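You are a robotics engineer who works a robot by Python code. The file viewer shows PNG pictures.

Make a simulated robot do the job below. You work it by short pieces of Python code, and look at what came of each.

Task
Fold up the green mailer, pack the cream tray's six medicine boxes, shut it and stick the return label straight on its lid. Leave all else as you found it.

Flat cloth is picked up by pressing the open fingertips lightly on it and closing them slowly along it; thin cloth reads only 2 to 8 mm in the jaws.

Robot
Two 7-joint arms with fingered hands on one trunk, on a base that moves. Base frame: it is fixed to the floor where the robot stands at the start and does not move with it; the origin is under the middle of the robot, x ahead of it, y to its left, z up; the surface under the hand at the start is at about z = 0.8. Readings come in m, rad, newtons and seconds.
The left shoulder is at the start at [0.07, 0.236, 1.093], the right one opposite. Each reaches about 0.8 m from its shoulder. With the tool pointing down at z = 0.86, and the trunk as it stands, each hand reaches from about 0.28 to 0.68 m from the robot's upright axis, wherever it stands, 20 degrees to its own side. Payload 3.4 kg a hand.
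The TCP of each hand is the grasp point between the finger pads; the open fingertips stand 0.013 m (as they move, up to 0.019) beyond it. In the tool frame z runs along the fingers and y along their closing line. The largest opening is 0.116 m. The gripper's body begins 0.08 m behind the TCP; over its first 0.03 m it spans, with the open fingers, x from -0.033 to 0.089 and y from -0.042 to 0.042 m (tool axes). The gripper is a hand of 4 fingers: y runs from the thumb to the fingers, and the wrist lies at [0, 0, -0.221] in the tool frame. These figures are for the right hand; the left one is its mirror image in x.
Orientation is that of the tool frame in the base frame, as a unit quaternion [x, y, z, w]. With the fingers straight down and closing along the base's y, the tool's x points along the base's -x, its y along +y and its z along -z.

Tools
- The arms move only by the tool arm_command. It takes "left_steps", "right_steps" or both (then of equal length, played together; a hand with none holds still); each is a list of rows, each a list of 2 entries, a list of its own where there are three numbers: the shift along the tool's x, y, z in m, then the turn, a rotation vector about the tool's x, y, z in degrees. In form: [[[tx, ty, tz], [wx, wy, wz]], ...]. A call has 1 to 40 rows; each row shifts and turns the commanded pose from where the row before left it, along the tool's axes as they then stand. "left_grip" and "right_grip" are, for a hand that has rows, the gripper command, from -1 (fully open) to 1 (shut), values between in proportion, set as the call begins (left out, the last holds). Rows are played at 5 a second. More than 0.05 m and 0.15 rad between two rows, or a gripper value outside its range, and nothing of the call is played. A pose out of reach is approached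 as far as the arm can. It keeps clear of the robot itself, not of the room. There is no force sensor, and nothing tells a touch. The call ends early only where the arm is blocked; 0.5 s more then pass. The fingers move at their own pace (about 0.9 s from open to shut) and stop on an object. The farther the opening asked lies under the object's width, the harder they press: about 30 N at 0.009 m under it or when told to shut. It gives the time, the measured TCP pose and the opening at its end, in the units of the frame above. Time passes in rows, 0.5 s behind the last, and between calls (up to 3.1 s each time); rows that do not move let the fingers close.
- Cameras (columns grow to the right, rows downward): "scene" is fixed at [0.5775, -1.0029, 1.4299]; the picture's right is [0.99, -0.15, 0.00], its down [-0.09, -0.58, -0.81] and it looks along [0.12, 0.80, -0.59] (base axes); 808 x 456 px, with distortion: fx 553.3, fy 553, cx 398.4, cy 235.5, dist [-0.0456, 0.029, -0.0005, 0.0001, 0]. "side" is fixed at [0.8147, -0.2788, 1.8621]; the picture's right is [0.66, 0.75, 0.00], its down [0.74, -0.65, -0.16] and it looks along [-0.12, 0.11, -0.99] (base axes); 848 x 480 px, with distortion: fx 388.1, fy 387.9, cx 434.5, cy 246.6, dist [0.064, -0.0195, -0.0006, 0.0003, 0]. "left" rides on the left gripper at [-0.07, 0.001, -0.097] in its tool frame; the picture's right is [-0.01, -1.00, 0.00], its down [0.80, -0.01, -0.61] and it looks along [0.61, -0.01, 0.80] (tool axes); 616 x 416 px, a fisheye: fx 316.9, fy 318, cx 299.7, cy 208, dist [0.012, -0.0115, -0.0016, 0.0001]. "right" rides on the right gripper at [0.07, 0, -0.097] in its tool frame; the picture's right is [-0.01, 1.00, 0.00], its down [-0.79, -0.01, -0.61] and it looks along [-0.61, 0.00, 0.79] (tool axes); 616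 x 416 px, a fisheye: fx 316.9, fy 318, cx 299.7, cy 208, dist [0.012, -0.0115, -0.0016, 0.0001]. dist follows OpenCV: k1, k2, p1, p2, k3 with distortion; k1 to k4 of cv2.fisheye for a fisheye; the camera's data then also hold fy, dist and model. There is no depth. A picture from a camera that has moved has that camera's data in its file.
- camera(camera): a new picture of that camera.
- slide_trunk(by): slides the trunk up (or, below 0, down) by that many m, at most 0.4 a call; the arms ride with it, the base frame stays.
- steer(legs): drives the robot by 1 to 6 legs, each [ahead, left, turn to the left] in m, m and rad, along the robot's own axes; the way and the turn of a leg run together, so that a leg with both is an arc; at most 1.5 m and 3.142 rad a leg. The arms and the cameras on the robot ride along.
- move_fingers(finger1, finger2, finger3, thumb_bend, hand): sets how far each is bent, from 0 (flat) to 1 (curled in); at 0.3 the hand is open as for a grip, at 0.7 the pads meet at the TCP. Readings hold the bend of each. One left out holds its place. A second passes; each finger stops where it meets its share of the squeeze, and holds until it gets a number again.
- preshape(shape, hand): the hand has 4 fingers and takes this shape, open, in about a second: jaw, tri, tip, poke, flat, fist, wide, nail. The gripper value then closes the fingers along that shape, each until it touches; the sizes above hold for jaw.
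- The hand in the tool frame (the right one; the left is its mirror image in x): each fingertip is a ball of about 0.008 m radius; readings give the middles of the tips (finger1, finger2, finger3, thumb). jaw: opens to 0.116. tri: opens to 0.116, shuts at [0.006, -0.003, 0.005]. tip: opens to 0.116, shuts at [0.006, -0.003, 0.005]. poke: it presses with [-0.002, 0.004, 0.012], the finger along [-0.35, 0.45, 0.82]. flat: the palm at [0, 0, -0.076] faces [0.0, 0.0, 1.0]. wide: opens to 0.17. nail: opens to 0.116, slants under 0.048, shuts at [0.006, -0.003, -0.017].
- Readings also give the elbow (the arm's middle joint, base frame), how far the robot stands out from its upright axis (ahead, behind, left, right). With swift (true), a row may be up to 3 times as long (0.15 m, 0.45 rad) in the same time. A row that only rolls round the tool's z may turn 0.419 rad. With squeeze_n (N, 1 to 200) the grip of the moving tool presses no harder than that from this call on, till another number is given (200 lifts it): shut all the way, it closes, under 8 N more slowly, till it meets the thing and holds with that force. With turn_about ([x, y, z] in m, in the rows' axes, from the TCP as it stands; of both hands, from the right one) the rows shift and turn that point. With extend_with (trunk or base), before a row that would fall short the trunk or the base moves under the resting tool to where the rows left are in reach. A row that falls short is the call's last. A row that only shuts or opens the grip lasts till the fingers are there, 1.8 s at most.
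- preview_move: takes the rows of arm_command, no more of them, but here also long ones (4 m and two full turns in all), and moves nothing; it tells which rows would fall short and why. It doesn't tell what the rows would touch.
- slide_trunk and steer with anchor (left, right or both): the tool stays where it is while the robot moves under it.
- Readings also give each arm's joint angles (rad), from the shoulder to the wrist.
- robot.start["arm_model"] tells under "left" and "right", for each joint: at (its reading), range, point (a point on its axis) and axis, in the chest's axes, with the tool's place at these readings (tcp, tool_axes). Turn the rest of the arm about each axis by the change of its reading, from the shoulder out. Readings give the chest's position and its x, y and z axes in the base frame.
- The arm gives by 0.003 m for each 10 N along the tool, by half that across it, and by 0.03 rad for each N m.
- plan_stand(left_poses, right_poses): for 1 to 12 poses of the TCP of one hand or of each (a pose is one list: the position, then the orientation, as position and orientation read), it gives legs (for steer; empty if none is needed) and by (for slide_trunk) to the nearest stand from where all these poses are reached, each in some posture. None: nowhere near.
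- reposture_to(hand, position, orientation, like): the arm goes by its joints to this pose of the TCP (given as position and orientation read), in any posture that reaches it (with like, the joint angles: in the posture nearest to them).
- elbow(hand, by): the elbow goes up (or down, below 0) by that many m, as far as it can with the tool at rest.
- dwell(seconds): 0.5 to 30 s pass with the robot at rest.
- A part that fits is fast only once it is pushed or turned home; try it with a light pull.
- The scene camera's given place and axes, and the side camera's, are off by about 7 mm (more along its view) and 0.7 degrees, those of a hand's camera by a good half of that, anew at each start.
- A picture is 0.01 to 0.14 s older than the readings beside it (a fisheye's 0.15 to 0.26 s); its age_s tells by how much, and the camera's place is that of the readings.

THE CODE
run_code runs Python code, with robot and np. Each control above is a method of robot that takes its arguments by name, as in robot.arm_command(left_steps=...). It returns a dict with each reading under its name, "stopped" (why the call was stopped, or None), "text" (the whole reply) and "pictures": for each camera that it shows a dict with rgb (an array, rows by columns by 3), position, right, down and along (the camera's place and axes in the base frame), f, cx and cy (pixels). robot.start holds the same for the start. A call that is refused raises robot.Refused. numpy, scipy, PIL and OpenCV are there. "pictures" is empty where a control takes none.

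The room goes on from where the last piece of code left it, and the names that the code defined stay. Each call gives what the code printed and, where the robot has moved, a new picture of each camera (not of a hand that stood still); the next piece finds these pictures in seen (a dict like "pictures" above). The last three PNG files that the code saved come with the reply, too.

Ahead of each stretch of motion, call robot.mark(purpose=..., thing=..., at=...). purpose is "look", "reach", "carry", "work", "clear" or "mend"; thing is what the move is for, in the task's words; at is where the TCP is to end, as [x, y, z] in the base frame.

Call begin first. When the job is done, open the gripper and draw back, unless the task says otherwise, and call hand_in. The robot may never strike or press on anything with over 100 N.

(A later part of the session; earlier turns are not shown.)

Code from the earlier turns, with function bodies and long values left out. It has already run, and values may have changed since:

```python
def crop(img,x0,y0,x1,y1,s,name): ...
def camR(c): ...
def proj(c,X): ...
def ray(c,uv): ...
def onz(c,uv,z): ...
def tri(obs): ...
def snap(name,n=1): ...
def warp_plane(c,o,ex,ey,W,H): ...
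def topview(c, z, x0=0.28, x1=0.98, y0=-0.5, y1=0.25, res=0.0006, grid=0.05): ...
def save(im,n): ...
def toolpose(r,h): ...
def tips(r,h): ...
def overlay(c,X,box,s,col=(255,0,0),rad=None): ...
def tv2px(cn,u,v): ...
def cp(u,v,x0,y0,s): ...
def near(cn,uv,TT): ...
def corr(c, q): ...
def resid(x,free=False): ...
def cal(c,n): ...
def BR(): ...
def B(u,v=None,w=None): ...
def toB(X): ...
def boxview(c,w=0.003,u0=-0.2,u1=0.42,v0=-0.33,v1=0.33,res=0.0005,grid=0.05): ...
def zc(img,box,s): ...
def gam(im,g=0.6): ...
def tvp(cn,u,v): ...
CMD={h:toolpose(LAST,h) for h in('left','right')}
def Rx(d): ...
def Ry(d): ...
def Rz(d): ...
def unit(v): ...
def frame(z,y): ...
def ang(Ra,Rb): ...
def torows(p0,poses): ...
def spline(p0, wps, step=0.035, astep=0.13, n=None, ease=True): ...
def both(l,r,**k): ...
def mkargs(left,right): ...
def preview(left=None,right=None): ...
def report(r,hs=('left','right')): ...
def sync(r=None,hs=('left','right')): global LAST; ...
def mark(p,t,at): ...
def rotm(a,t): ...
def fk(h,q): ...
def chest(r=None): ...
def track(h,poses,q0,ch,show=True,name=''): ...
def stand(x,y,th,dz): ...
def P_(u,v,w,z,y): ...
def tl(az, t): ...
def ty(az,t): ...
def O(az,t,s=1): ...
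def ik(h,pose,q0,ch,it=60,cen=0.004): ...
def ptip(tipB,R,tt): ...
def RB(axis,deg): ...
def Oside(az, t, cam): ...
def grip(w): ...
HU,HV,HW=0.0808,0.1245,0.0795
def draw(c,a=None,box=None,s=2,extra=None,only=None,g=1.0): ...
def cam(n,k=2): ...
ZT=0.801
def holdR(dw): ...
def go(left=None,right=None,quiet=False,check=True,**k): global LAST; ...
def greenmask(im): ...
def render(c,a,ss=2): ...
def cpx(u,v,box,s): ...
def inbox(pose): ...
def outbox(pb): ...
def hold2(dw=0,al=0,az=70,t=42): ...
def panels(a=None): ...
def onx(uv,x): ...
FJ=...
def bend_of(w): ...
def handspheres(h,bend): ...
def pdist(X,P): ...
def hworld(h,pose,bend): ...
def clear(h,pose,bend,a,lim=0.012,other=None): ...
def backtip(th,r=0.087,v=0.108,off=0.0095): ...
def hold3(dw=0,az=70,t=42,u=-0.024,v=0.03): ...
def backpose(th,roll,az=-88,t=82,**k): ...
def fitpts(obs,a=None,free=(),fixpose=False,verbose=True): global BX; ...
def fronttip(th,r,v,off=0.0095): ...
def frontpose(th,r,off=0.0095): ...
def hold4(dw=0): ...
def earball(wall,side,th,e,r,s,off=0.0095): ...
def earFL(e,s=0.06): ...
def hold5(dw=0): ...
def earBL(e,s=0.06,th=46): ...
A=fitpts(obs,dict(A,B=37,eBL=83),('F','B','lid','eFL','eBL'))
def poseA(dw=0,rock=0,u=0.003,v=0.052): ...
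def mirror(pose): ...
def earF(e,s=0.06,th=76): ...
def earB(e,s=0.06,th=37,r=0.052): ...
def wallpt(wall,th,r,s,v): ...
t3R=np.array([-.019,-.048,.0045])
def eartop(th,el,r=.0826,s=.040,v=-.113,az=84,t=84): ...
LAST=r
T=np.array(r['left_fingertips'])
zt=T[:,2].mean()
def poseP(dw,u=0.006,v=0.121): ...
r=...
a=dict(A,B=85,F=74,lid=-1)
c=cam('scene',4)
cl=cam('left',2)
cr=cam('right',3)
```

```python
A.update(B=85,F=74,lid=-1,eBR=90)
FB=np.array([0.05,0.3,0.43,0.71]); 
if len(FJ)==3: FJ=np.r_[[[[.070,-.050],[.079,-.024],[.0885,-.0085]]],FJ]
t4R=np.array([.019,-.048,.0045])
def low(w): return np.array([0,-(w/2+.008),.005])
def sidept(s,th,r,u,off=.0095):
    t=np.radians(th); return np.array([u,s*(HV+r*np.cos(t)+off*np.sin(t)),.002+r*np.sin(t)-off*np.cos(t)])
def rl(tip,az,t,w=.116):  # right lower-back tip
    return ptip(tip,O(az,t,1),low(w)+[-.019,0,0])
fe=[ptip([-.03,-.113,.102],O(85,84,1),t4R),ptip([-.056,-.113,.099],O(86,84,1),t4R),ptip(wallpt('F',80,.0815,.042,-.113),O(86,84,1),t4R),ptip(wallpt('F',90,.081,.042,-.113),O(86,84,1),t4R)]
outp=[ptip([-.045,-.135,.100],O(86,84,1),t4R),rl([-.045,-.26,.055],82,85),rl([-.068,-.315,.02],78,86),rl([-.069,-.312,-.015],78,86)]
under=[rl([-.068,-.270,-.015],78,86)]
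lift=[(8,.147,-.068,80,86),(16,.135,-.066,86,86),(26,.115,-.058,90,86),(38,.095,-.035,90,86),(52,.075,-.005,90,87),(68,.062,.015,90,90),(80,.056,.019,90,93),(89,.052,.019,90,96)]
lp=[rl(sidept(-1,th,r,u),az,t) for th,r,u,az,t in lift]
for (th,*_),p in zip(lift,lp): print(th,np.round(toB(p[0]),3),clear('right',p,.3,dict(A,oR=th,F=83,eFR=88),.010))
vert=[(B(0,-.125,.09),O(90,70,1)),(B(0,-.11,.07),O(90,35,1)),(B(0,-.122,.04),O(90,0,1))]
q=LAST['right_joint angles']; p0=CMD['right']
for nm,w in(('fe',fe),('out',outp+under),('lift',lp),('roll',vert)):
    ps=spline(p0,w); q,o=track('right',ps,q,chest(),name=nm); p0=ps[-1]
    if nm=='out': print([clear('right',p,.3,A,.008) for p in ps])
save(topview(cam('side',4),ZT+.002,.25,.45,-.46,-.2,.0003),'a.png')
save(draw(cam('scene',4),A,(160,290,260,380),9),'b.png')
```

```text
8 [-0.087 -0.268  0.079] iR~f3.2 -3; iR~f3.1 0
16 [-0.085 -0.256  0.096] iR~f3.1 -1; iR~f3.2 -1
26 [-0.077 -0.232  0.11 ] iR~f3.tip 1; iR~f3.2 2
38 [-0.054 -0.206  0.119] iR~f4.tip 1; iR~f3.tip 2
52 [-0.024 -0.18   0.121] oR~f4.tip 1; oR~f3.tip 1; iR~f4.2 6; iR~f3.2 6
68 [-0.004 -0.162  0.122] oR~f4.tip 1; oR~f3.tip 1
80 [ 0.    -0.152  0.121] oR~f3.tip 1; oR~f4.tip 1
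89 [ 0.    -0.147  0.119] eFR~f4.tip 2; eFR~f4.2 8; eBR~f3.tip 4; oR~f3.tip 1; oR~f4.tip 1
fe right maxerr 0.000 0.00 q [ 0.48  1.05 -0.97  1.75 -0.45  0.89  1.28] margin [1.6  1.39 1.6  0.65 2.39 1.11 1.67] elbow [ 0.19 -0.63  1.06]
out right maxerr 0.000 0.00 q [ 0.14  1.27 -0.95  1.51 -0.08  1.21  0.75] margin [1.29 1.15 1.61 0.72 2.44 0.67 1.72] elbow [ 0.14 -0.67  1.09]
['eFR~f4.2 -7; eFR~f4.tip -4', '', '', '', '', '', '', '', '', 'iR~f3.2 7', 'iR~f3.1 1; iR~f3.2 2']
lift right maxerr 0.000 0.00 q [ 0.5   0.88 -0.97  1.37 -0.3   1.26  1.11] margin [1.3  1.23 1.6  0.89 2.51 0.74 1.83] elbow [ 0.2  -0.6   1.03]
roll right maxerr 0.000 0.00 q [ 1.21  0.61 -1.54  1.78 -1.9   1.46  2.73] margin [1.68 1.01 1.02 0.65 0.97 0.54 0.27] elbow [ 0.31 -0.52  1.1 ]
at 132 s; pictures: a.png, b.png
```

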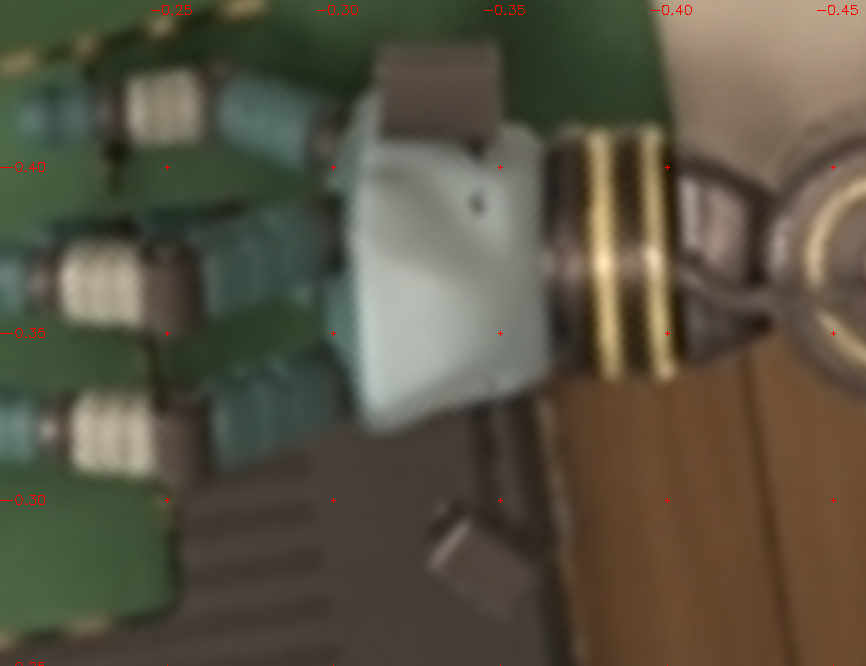

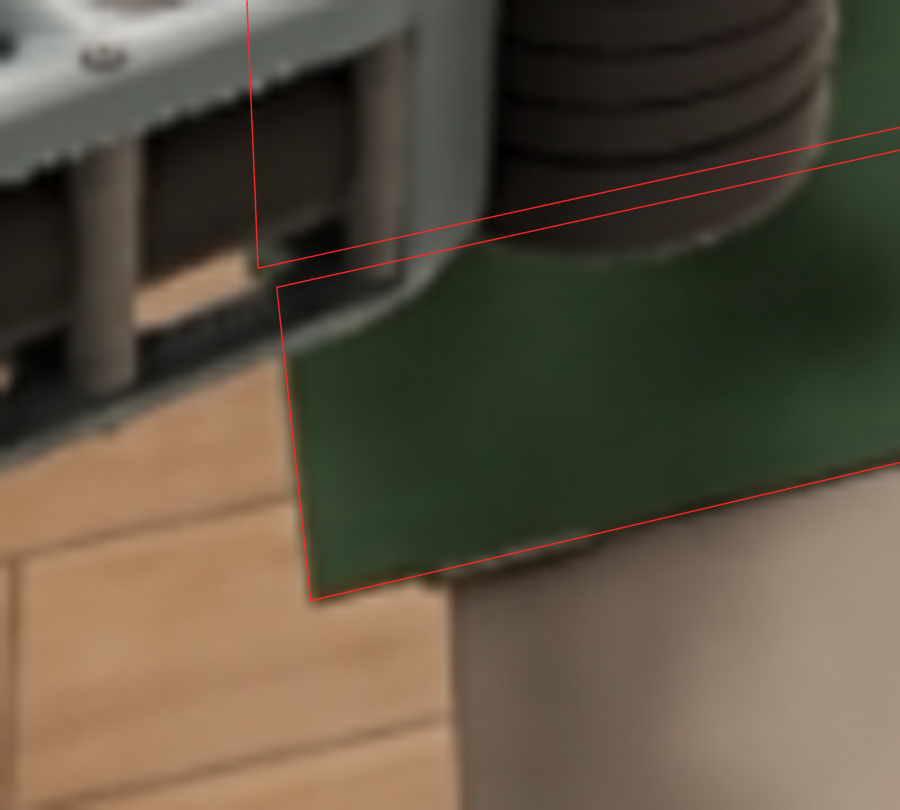

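```python
c=cam('scene',2)
print('table edge',np.round(toB(onz(c,cpx(450,595,(160,290),9),0.80)),4),np.round(toB(onz(c,cpx(462,800,(160,290),9),0.80)),4))
mark('work','green mailer back wall',poseP(-.005,u=.016)[0])
go(left=[poseP(-.001,u=.009),poseP(-.001,u=.016),poseP(-.005,u=.016)])
mark('work','green mailer front wall',fe[-1][0])
go(right=spline(CMD['right'],fe,step=.016))
mark('reach','green mailer right side wall',outp[-1][0])
r=go(right=spline(CMD['right'],outp,step=.04),right_grip=grip(.08))
A.update(F=83)
c=cam('scene',3); s=cam('side',2); cr=cam('right',2)
print(np.round(toB(tips(r,'right')),4),np.round(toB(tips(r,'left')),4))
save(draw(c,A,(130,40,400,400),3),'a.png'); save(draw(s,A,(280,50,520,280),4),'b.png'); save(draw(cr,A,None,2,g=.6),'c.png')
```

```text
table edge [[-0.0533 -0.2902 -0.001 ]] [[-0.0541 -0.3348 -0.001 ]]
left at [0.3785 0.0063 0.8006] box [ 0.0133  0.1218 -0.0004] err mm [-2.7  0.8  4.4] deg 0.4 w 0.1632 q [ 1.63  0.56 -2.19  1.71 -1.61  0.98  2.73]
right at [ 0.3833 -0.23    0.9316] box [-0.022  -0.1119  0.1306] err mm [-2.2  1.9 -0.6] deg 0.1 w 0.0815 q [ 0.47  1.04 -0.97  1.76 -0.46  0.88  1.27]
right at [ 0.3509 -0.4346  0.8512] box [-0.0887 -0.308   0.0502] err mm [-1.   0.4 -1. ] deg 0.3 w 0.0808 q [ 0.11  1.26 -0.9   1.37 -0.1   1.35  0.76]
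[[-0.1051 -0.2961  0.0978]
 [-0.0678 -0.3038  0.0967]
 [-0.0695 -0.31    0.0014]
 [-0.1056 -0.3031  0.002 ]] [[-0.0052  0.0316  0.0081]
 [ 0.0341  0.0326  0.008 ]
 [ 0.0344  0.2115  0.0084]
 [-0.0036  0.2105  0.0066]]
at 138 s; pictures: scene, right, left, side, a.png, b.png, c.png
```

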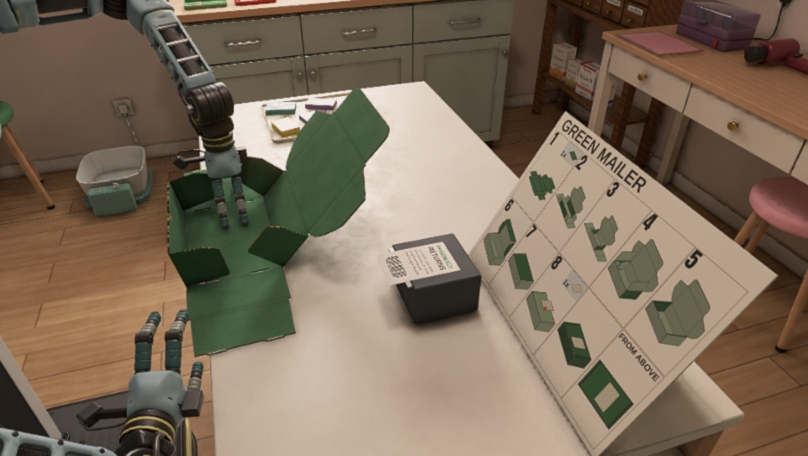

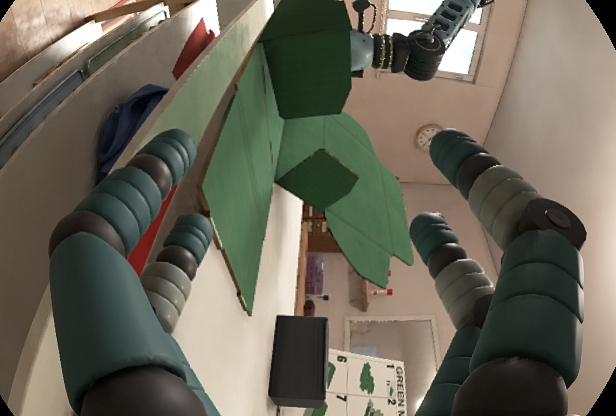

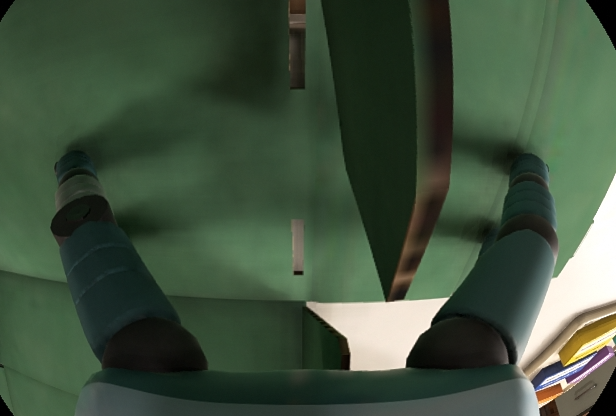

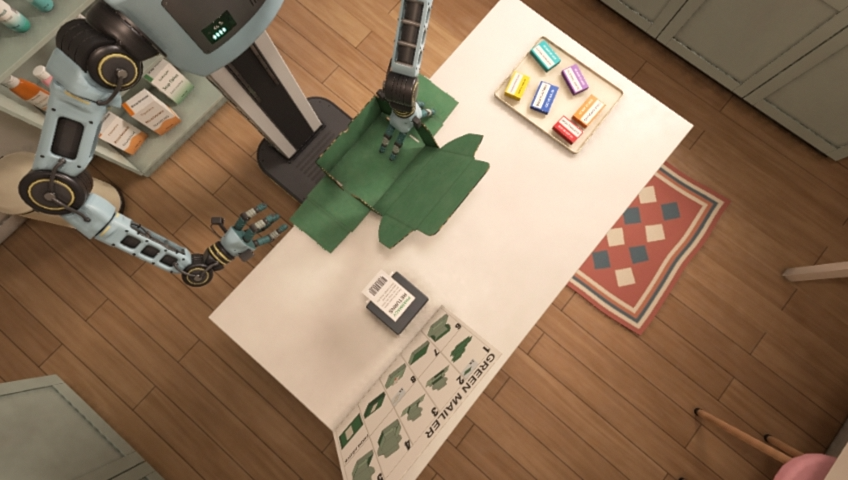

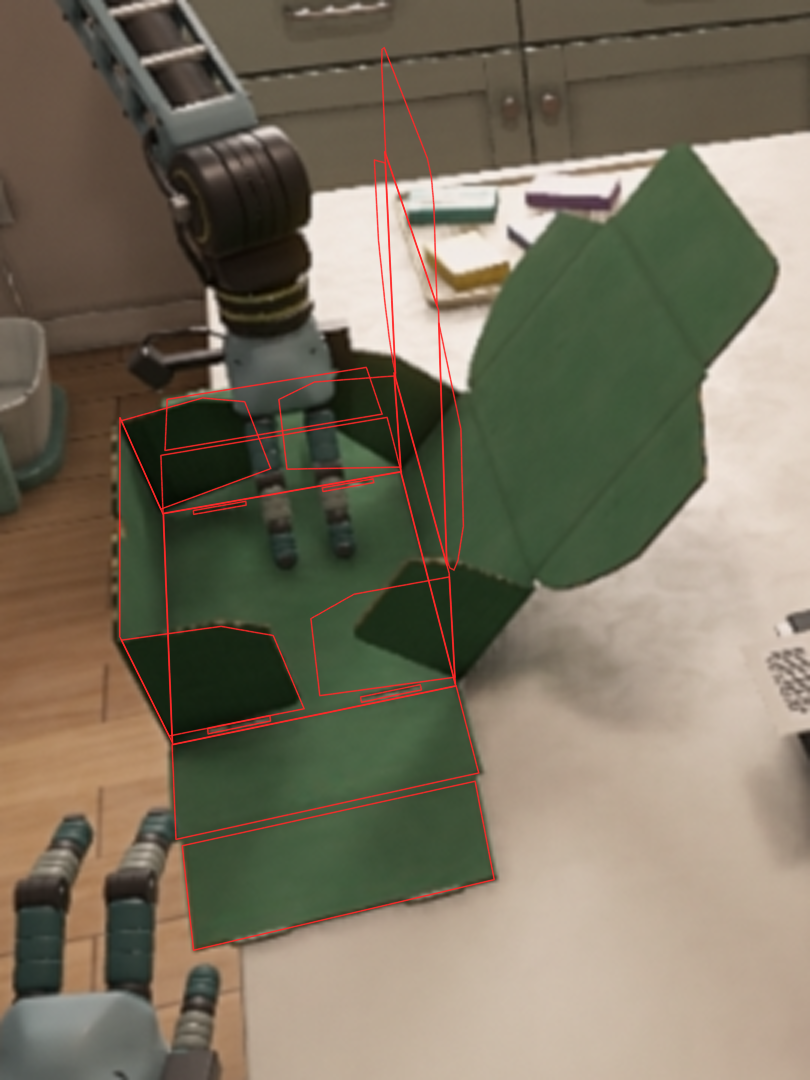

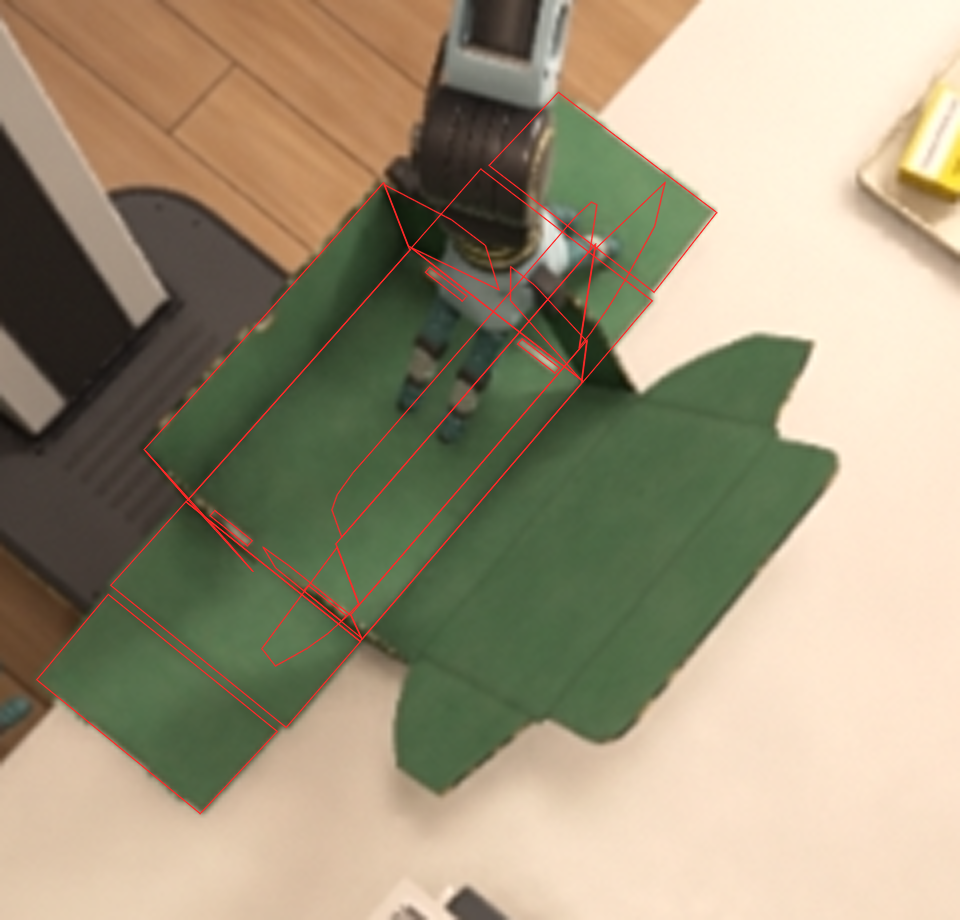

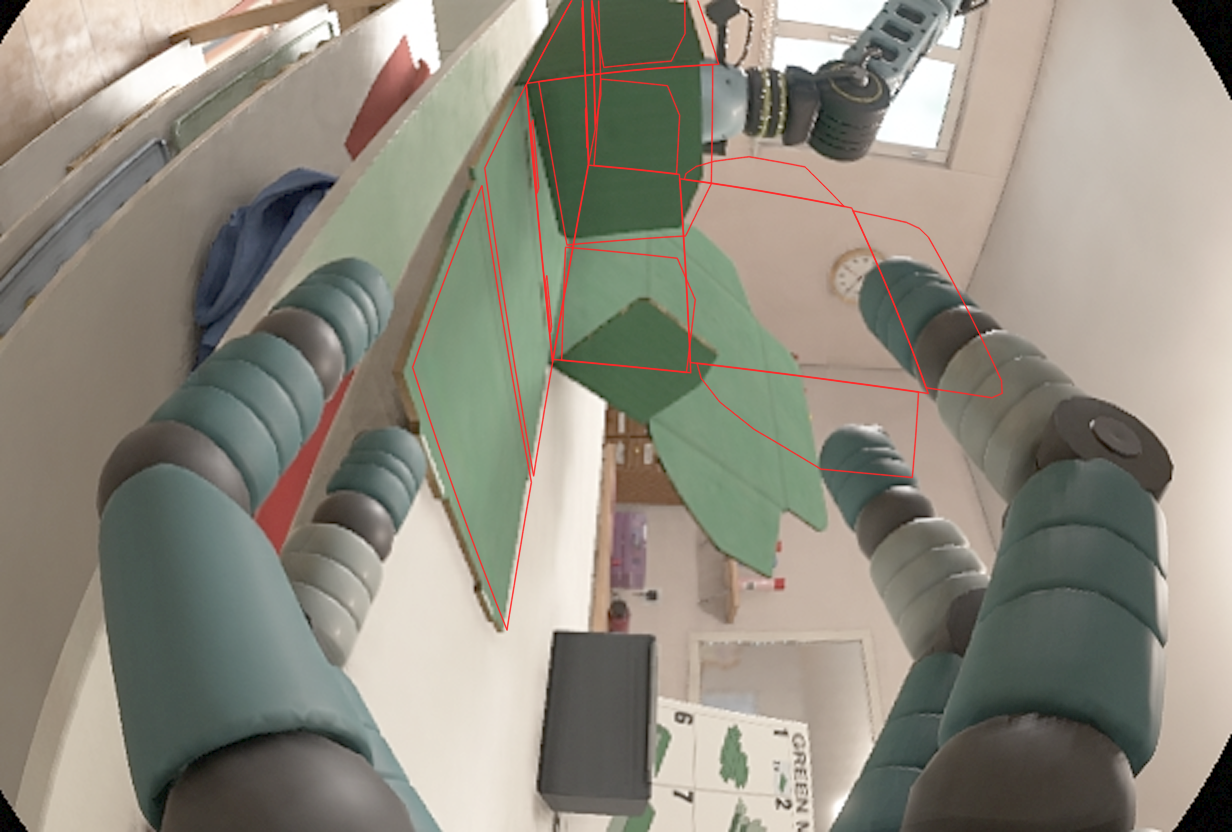

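```python
c=cam('scene',3); s=cam('side',3); cr=cam('right',2); cl=cam('left',2)
oc=(130,40); os_=(280,50)
obs=[(c,cpx(533,587,oc,3),'B',1),(c,cpx(355,633,oc,3),'eBR',1),(c,cpx(705,370,oc,3),'lid',1),(s,cpx(637,392,os_,4),'B',2),(s,cpx(775,432,os_,4),'lid',2),(s,cpx(548,716,os_,4),'lid',1),
 (cr,cpx(643,298,(0,0),2),'eBR',1),(cr,cpx(650,418,(0,0),2),'eBR',4),(c,cpx(116,640,oc,3),'F',1),(c,cpx(303,706,oc,3),'eFR',1),(cr,cpx(567,238,(0,0),2),'eFR',1),(cl,np.array([345,338.]),'eBL',1)]
obs=[(a,np.ravel(b),n,i) for a,b,n,i in obs]
A=fitpts(obs[:-1],A,('B','lid','eBR','F','eFR'),fixpose=True)
save(draw(c,A,(130,40,400,400),3),'a.png'); save(draw(cl,A,None,1.5,g=.6),'c.png')
```

```text
pose [ 0.386 -0.116  0.   ] 9.76 {'F': 82.2, 'B': 48.3, 'lid': -2.2, 'eFL': 80.7, 'eFR': 82.7, 'eBL': 80.7, 'eBR': 83.2} res mm [0.9 4.9 2.3 1.7 1.4 8.  4.5 1.9 2.  1.  2.2]
at 138 s; pictures: a.png, c.png
```

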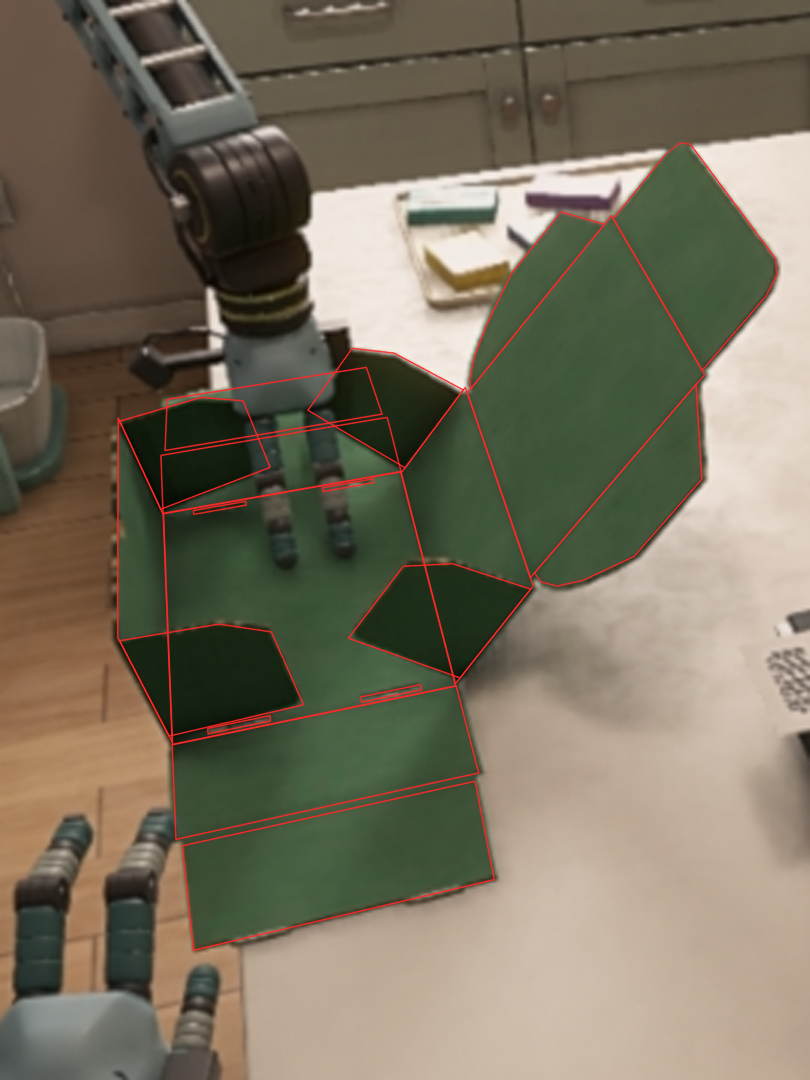

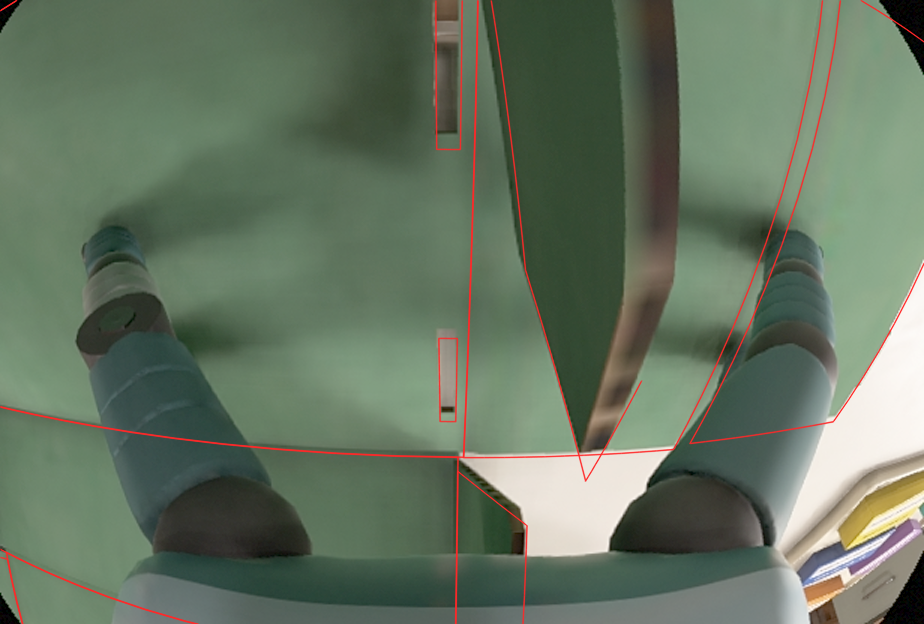

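```python
A['eBL']=82
wps=[ptip([-.04,-.27,.06],O(82,85,1),t3R),eartop(48,66,r=.105,s=.043,v=-.185),eartop(48,58,r=.098,s=.043,v=-.14),eartop(48,55,r=.094,s=.043,v=-.112)]
arc=[eartop(th,el,s=.043,r=.082,v=-.112) for th,el in[(49,56),(62,70),(75,82),(83,89),(90,94)]]
pre=spline(CMD['right'],wps,step=.04)
print([clear('right',p,.43,A,.008) for p in pre])
mark('mend','green mailer back wall',arc[-1][0])
go(right=pre+spline(pre[-1],arc,step=.016,astep=.1))
r=robot.move_fingers(finger1=0,finger2=0,finger3=0,thumb_bend=0,hand='left'); LAST=r
print(r['left_fingertips']); zt=np.median(np.array(r['left_fingertips'])[:,2]); print(zt)
mark('mend','green mailer back wall',poseP(-.005,u=.033)[0])
r=go(left=[poseP(.000,u=.024,v=.124),poseP(.000,u=.033,v=.125),poseP(-.005,u=.033,v=.125)])
print(np.round(toB(tips(r,'left')),4))
# ease the right finger off and see whether the palm holds
r=go(right=[eartop(86,92,s=.043,r=.084,v=-.112),eartop(80,90,s=.043,r=.086,v=-.112)])
a=dict(A,B=86,lid=-1)
c=cam('scene',2); s=cam('side',2); cr=cam('right',1)
save(draw(c,a,(130,40,430,340),3),'a.png'); save(draw(s,a,(280,50,520,260),4),'b.png'); save(draw(cr,a,(0,0,400,330),3,g=.5),'c.png')
```

```text
['', '', '', '', '', '', '', '', '', '', '']
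right at [ 0.4187 -0.2198  0.9322] box [ 0.0146 -0.1078  0.1312] err mm [-1.1  1.4  0.4] deg 0.3 w 0.0809 q [ 0.48  0.94 -0.9   1.65 -0.55  0.9   1.29]
[[-0.0189, 0.0912, -0.011], [0.0192, 0.0905, -0.0087], [0.019, -0.0924, -0.0122], [-0.0188, -0.0948, -0.0143]]
-0.0116
left at [0.3949 0.013  0.8004] box [ 0.0306  0.1256 -0.0006] err mm [-2.4  0.6  7.2] deg 1.0 w 0.1716 q [ 1.61  0.56 -2.17  1.65 -1.58  0.97  2.66]
[[0.0109 0.0347 0.0114]
 [0.0491 0.0363 0.0091]
 [0.0501 0.2177 0.0093]
 [0.0125 0.2207 0.0124]]
right at [ 0.4359 -0.2173  0.9422] box [ 0.032  -0.1083  0.1412] err mm [-2.6  1.2 -1.2] deg 0.4 w 0.0805 q [ 0.55  0.91 -0.92  1.59 -0.55  0.93  1.39]
at 146 s; pictures: scene, right, left, side, a.png, b.png, c.png
```

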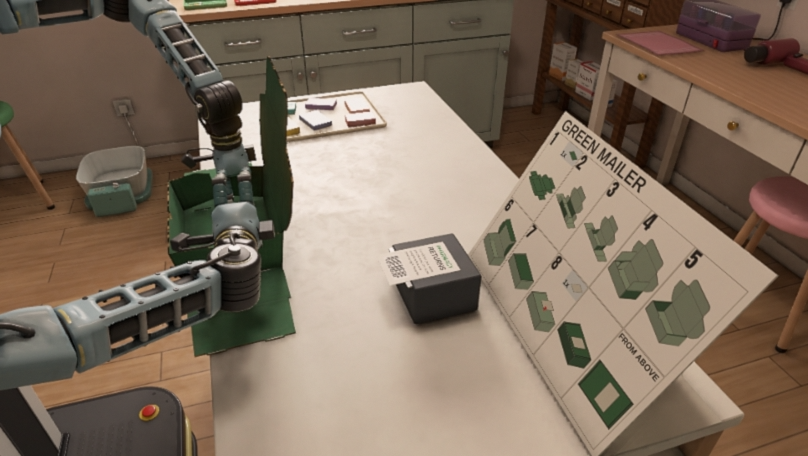

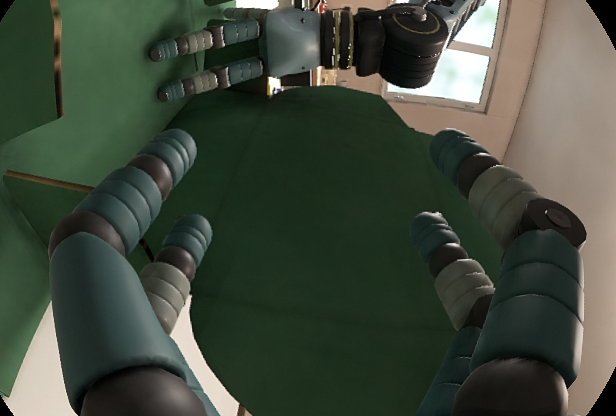

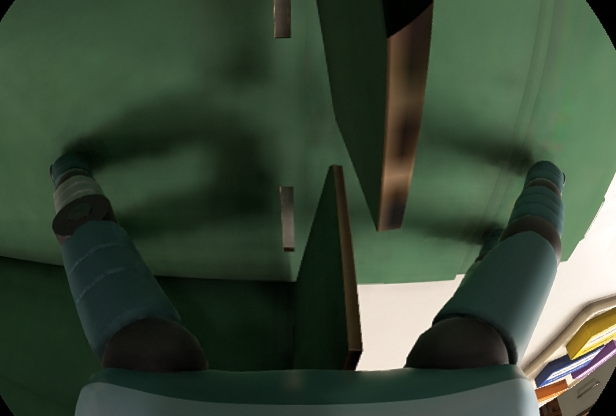

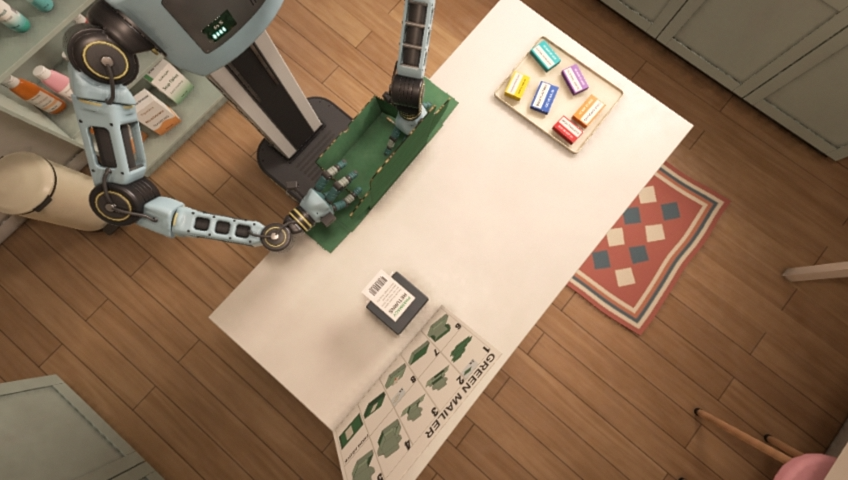

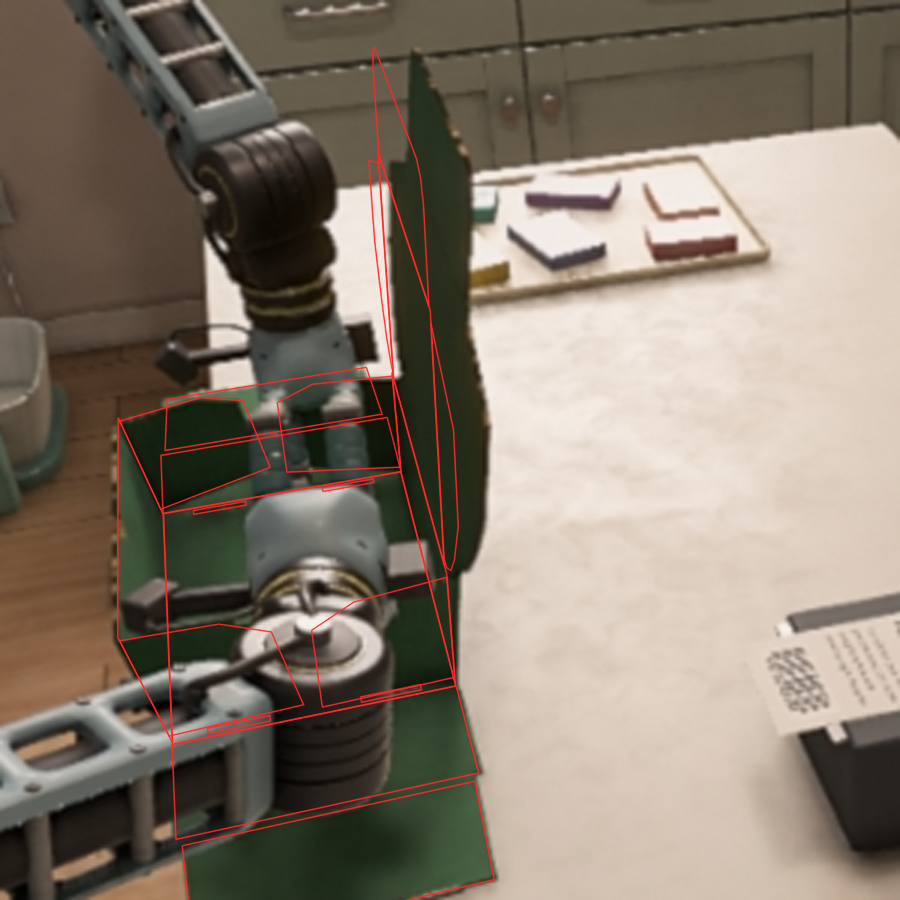

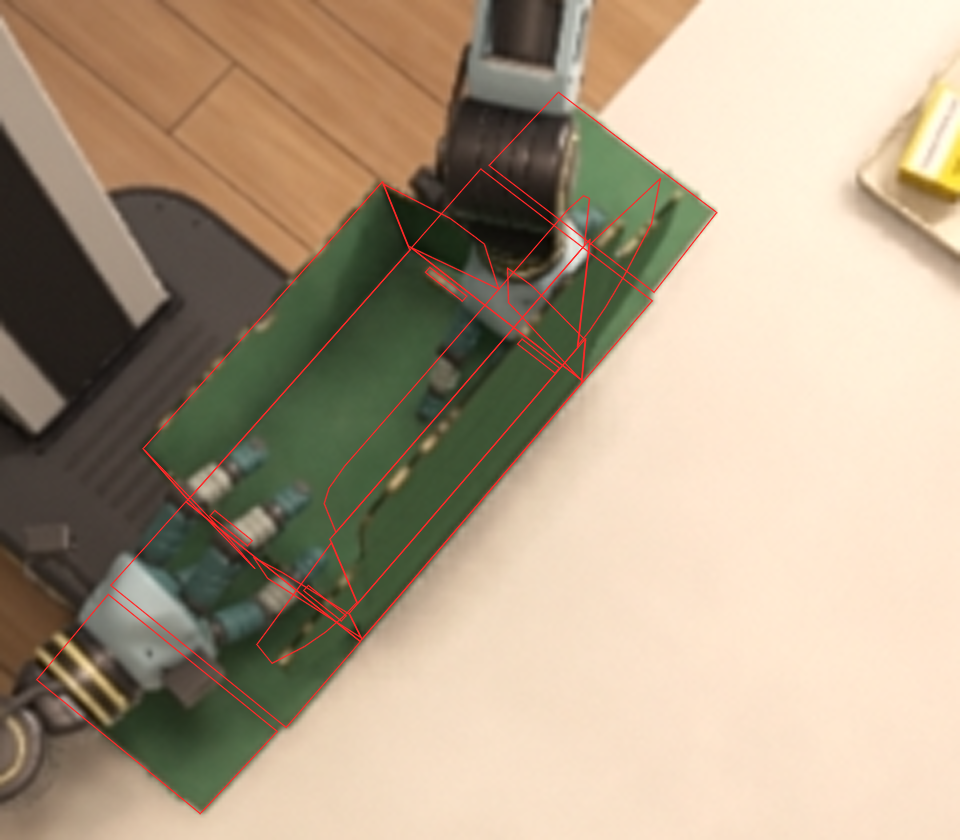

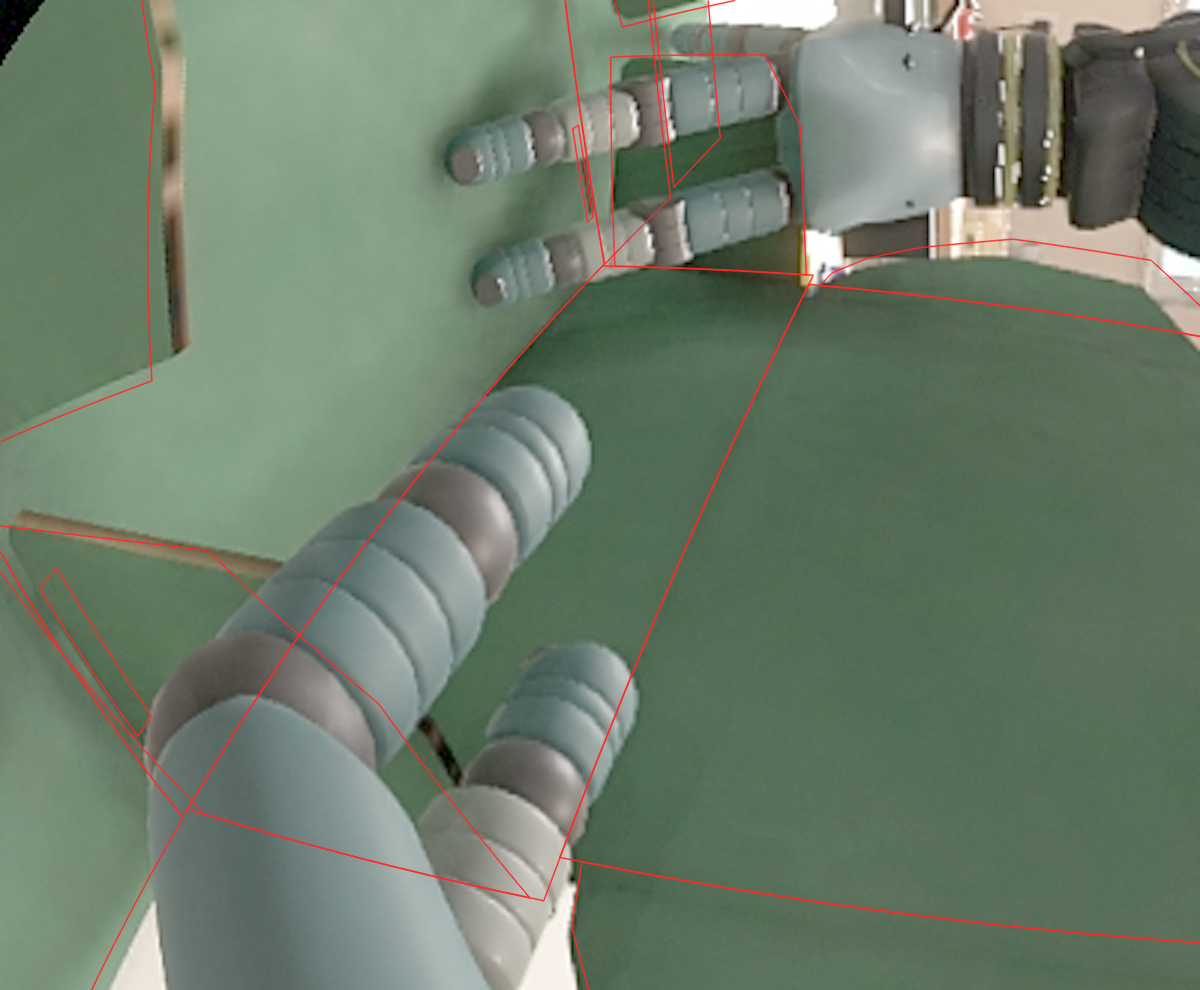

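```python
A.update(B=81,lid=-1,eBR=85)
outp=[ptip([.035,-.16,.105],O(84,84,1),t3R),rl([-.03,-.27,.055],84,85),rl([-.066,-.312,.018],84,86),rl([-.067,-.309,-.016],84,86)]
under=[rl([-.066,-.270,-.016],84,86)]
lift=[(6,.146,-.066,85,86),(15,.136,-.064,87,86),(26,.115,-.056,90,86),(38,.095,-.035,90,86),(52,.075,-.005,90,87),(68,.062,.015,90,90),(80,.056,.019,90,93),(88,.052,.019,90,96)]
lp=[rl(sidept(-1,th,r,u),az,t) for th,r,u,az,t in lift]
p1=spline(CMD['right'],outp,step=.04)
print([clear('right',p,.43 if i<3 else .3,A,.008) for i,p in enumerate(p1)])
mark('reach','green mailer right side wall',under[-1][0])
go(right=p1[:3],quiet=True)
go(right=p1[3:]+spline(p1[-1],under,step=.02),right_grip=-1)
print(np.round(toB(tips(LAST,'right')),4))
mark('work','green mailer right side wall',lp[-1][0])
r=go(right=spline(CMD['right'],lp[:4],step=.02))
a=dict(A,oR=38)
c=cam('scene',2); s=cam('side',2); cr=cam('right',1)
save(draw(c,a,(130,60,400,380),3),'a.png'); save(draw(s,a,(260,50,520,280),4),'b.png'); save(draw(cr,a,None,2,g=.6),'c.png')
```

```text
['', '', '', '', '', '', '', '', '']
right at [ 0.3467 -0.3948  0.8497] box [-0.0861 -0.2681  0.0487] err mm [-1.1  0.3 -1.5] deg 0.2 w 0.1159 q [ 0.16  1.2  -0.88  1.42 -0.24  1.32  0.85]
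[[-0.1044 -0.2567  0.1142]
 [-0.0664 -0.2605  0.1135]
 [-0.0661 -0.2714 -0.0168]
 [-0.103  -0.2665 -0.0181]]
right at [ 0.3658 -0.3291  0.9198] box [-0.0561 -0.2066  0.1188] err mm [-2.1 -1.  -0.4] deg 0.3 w 0.1159 q [ 0.32  1.19 -0.86  1.63 -0.34  1.21  1.11]
at 152 s; pictures: scene, right, side, a.png, b.png, c.png
```

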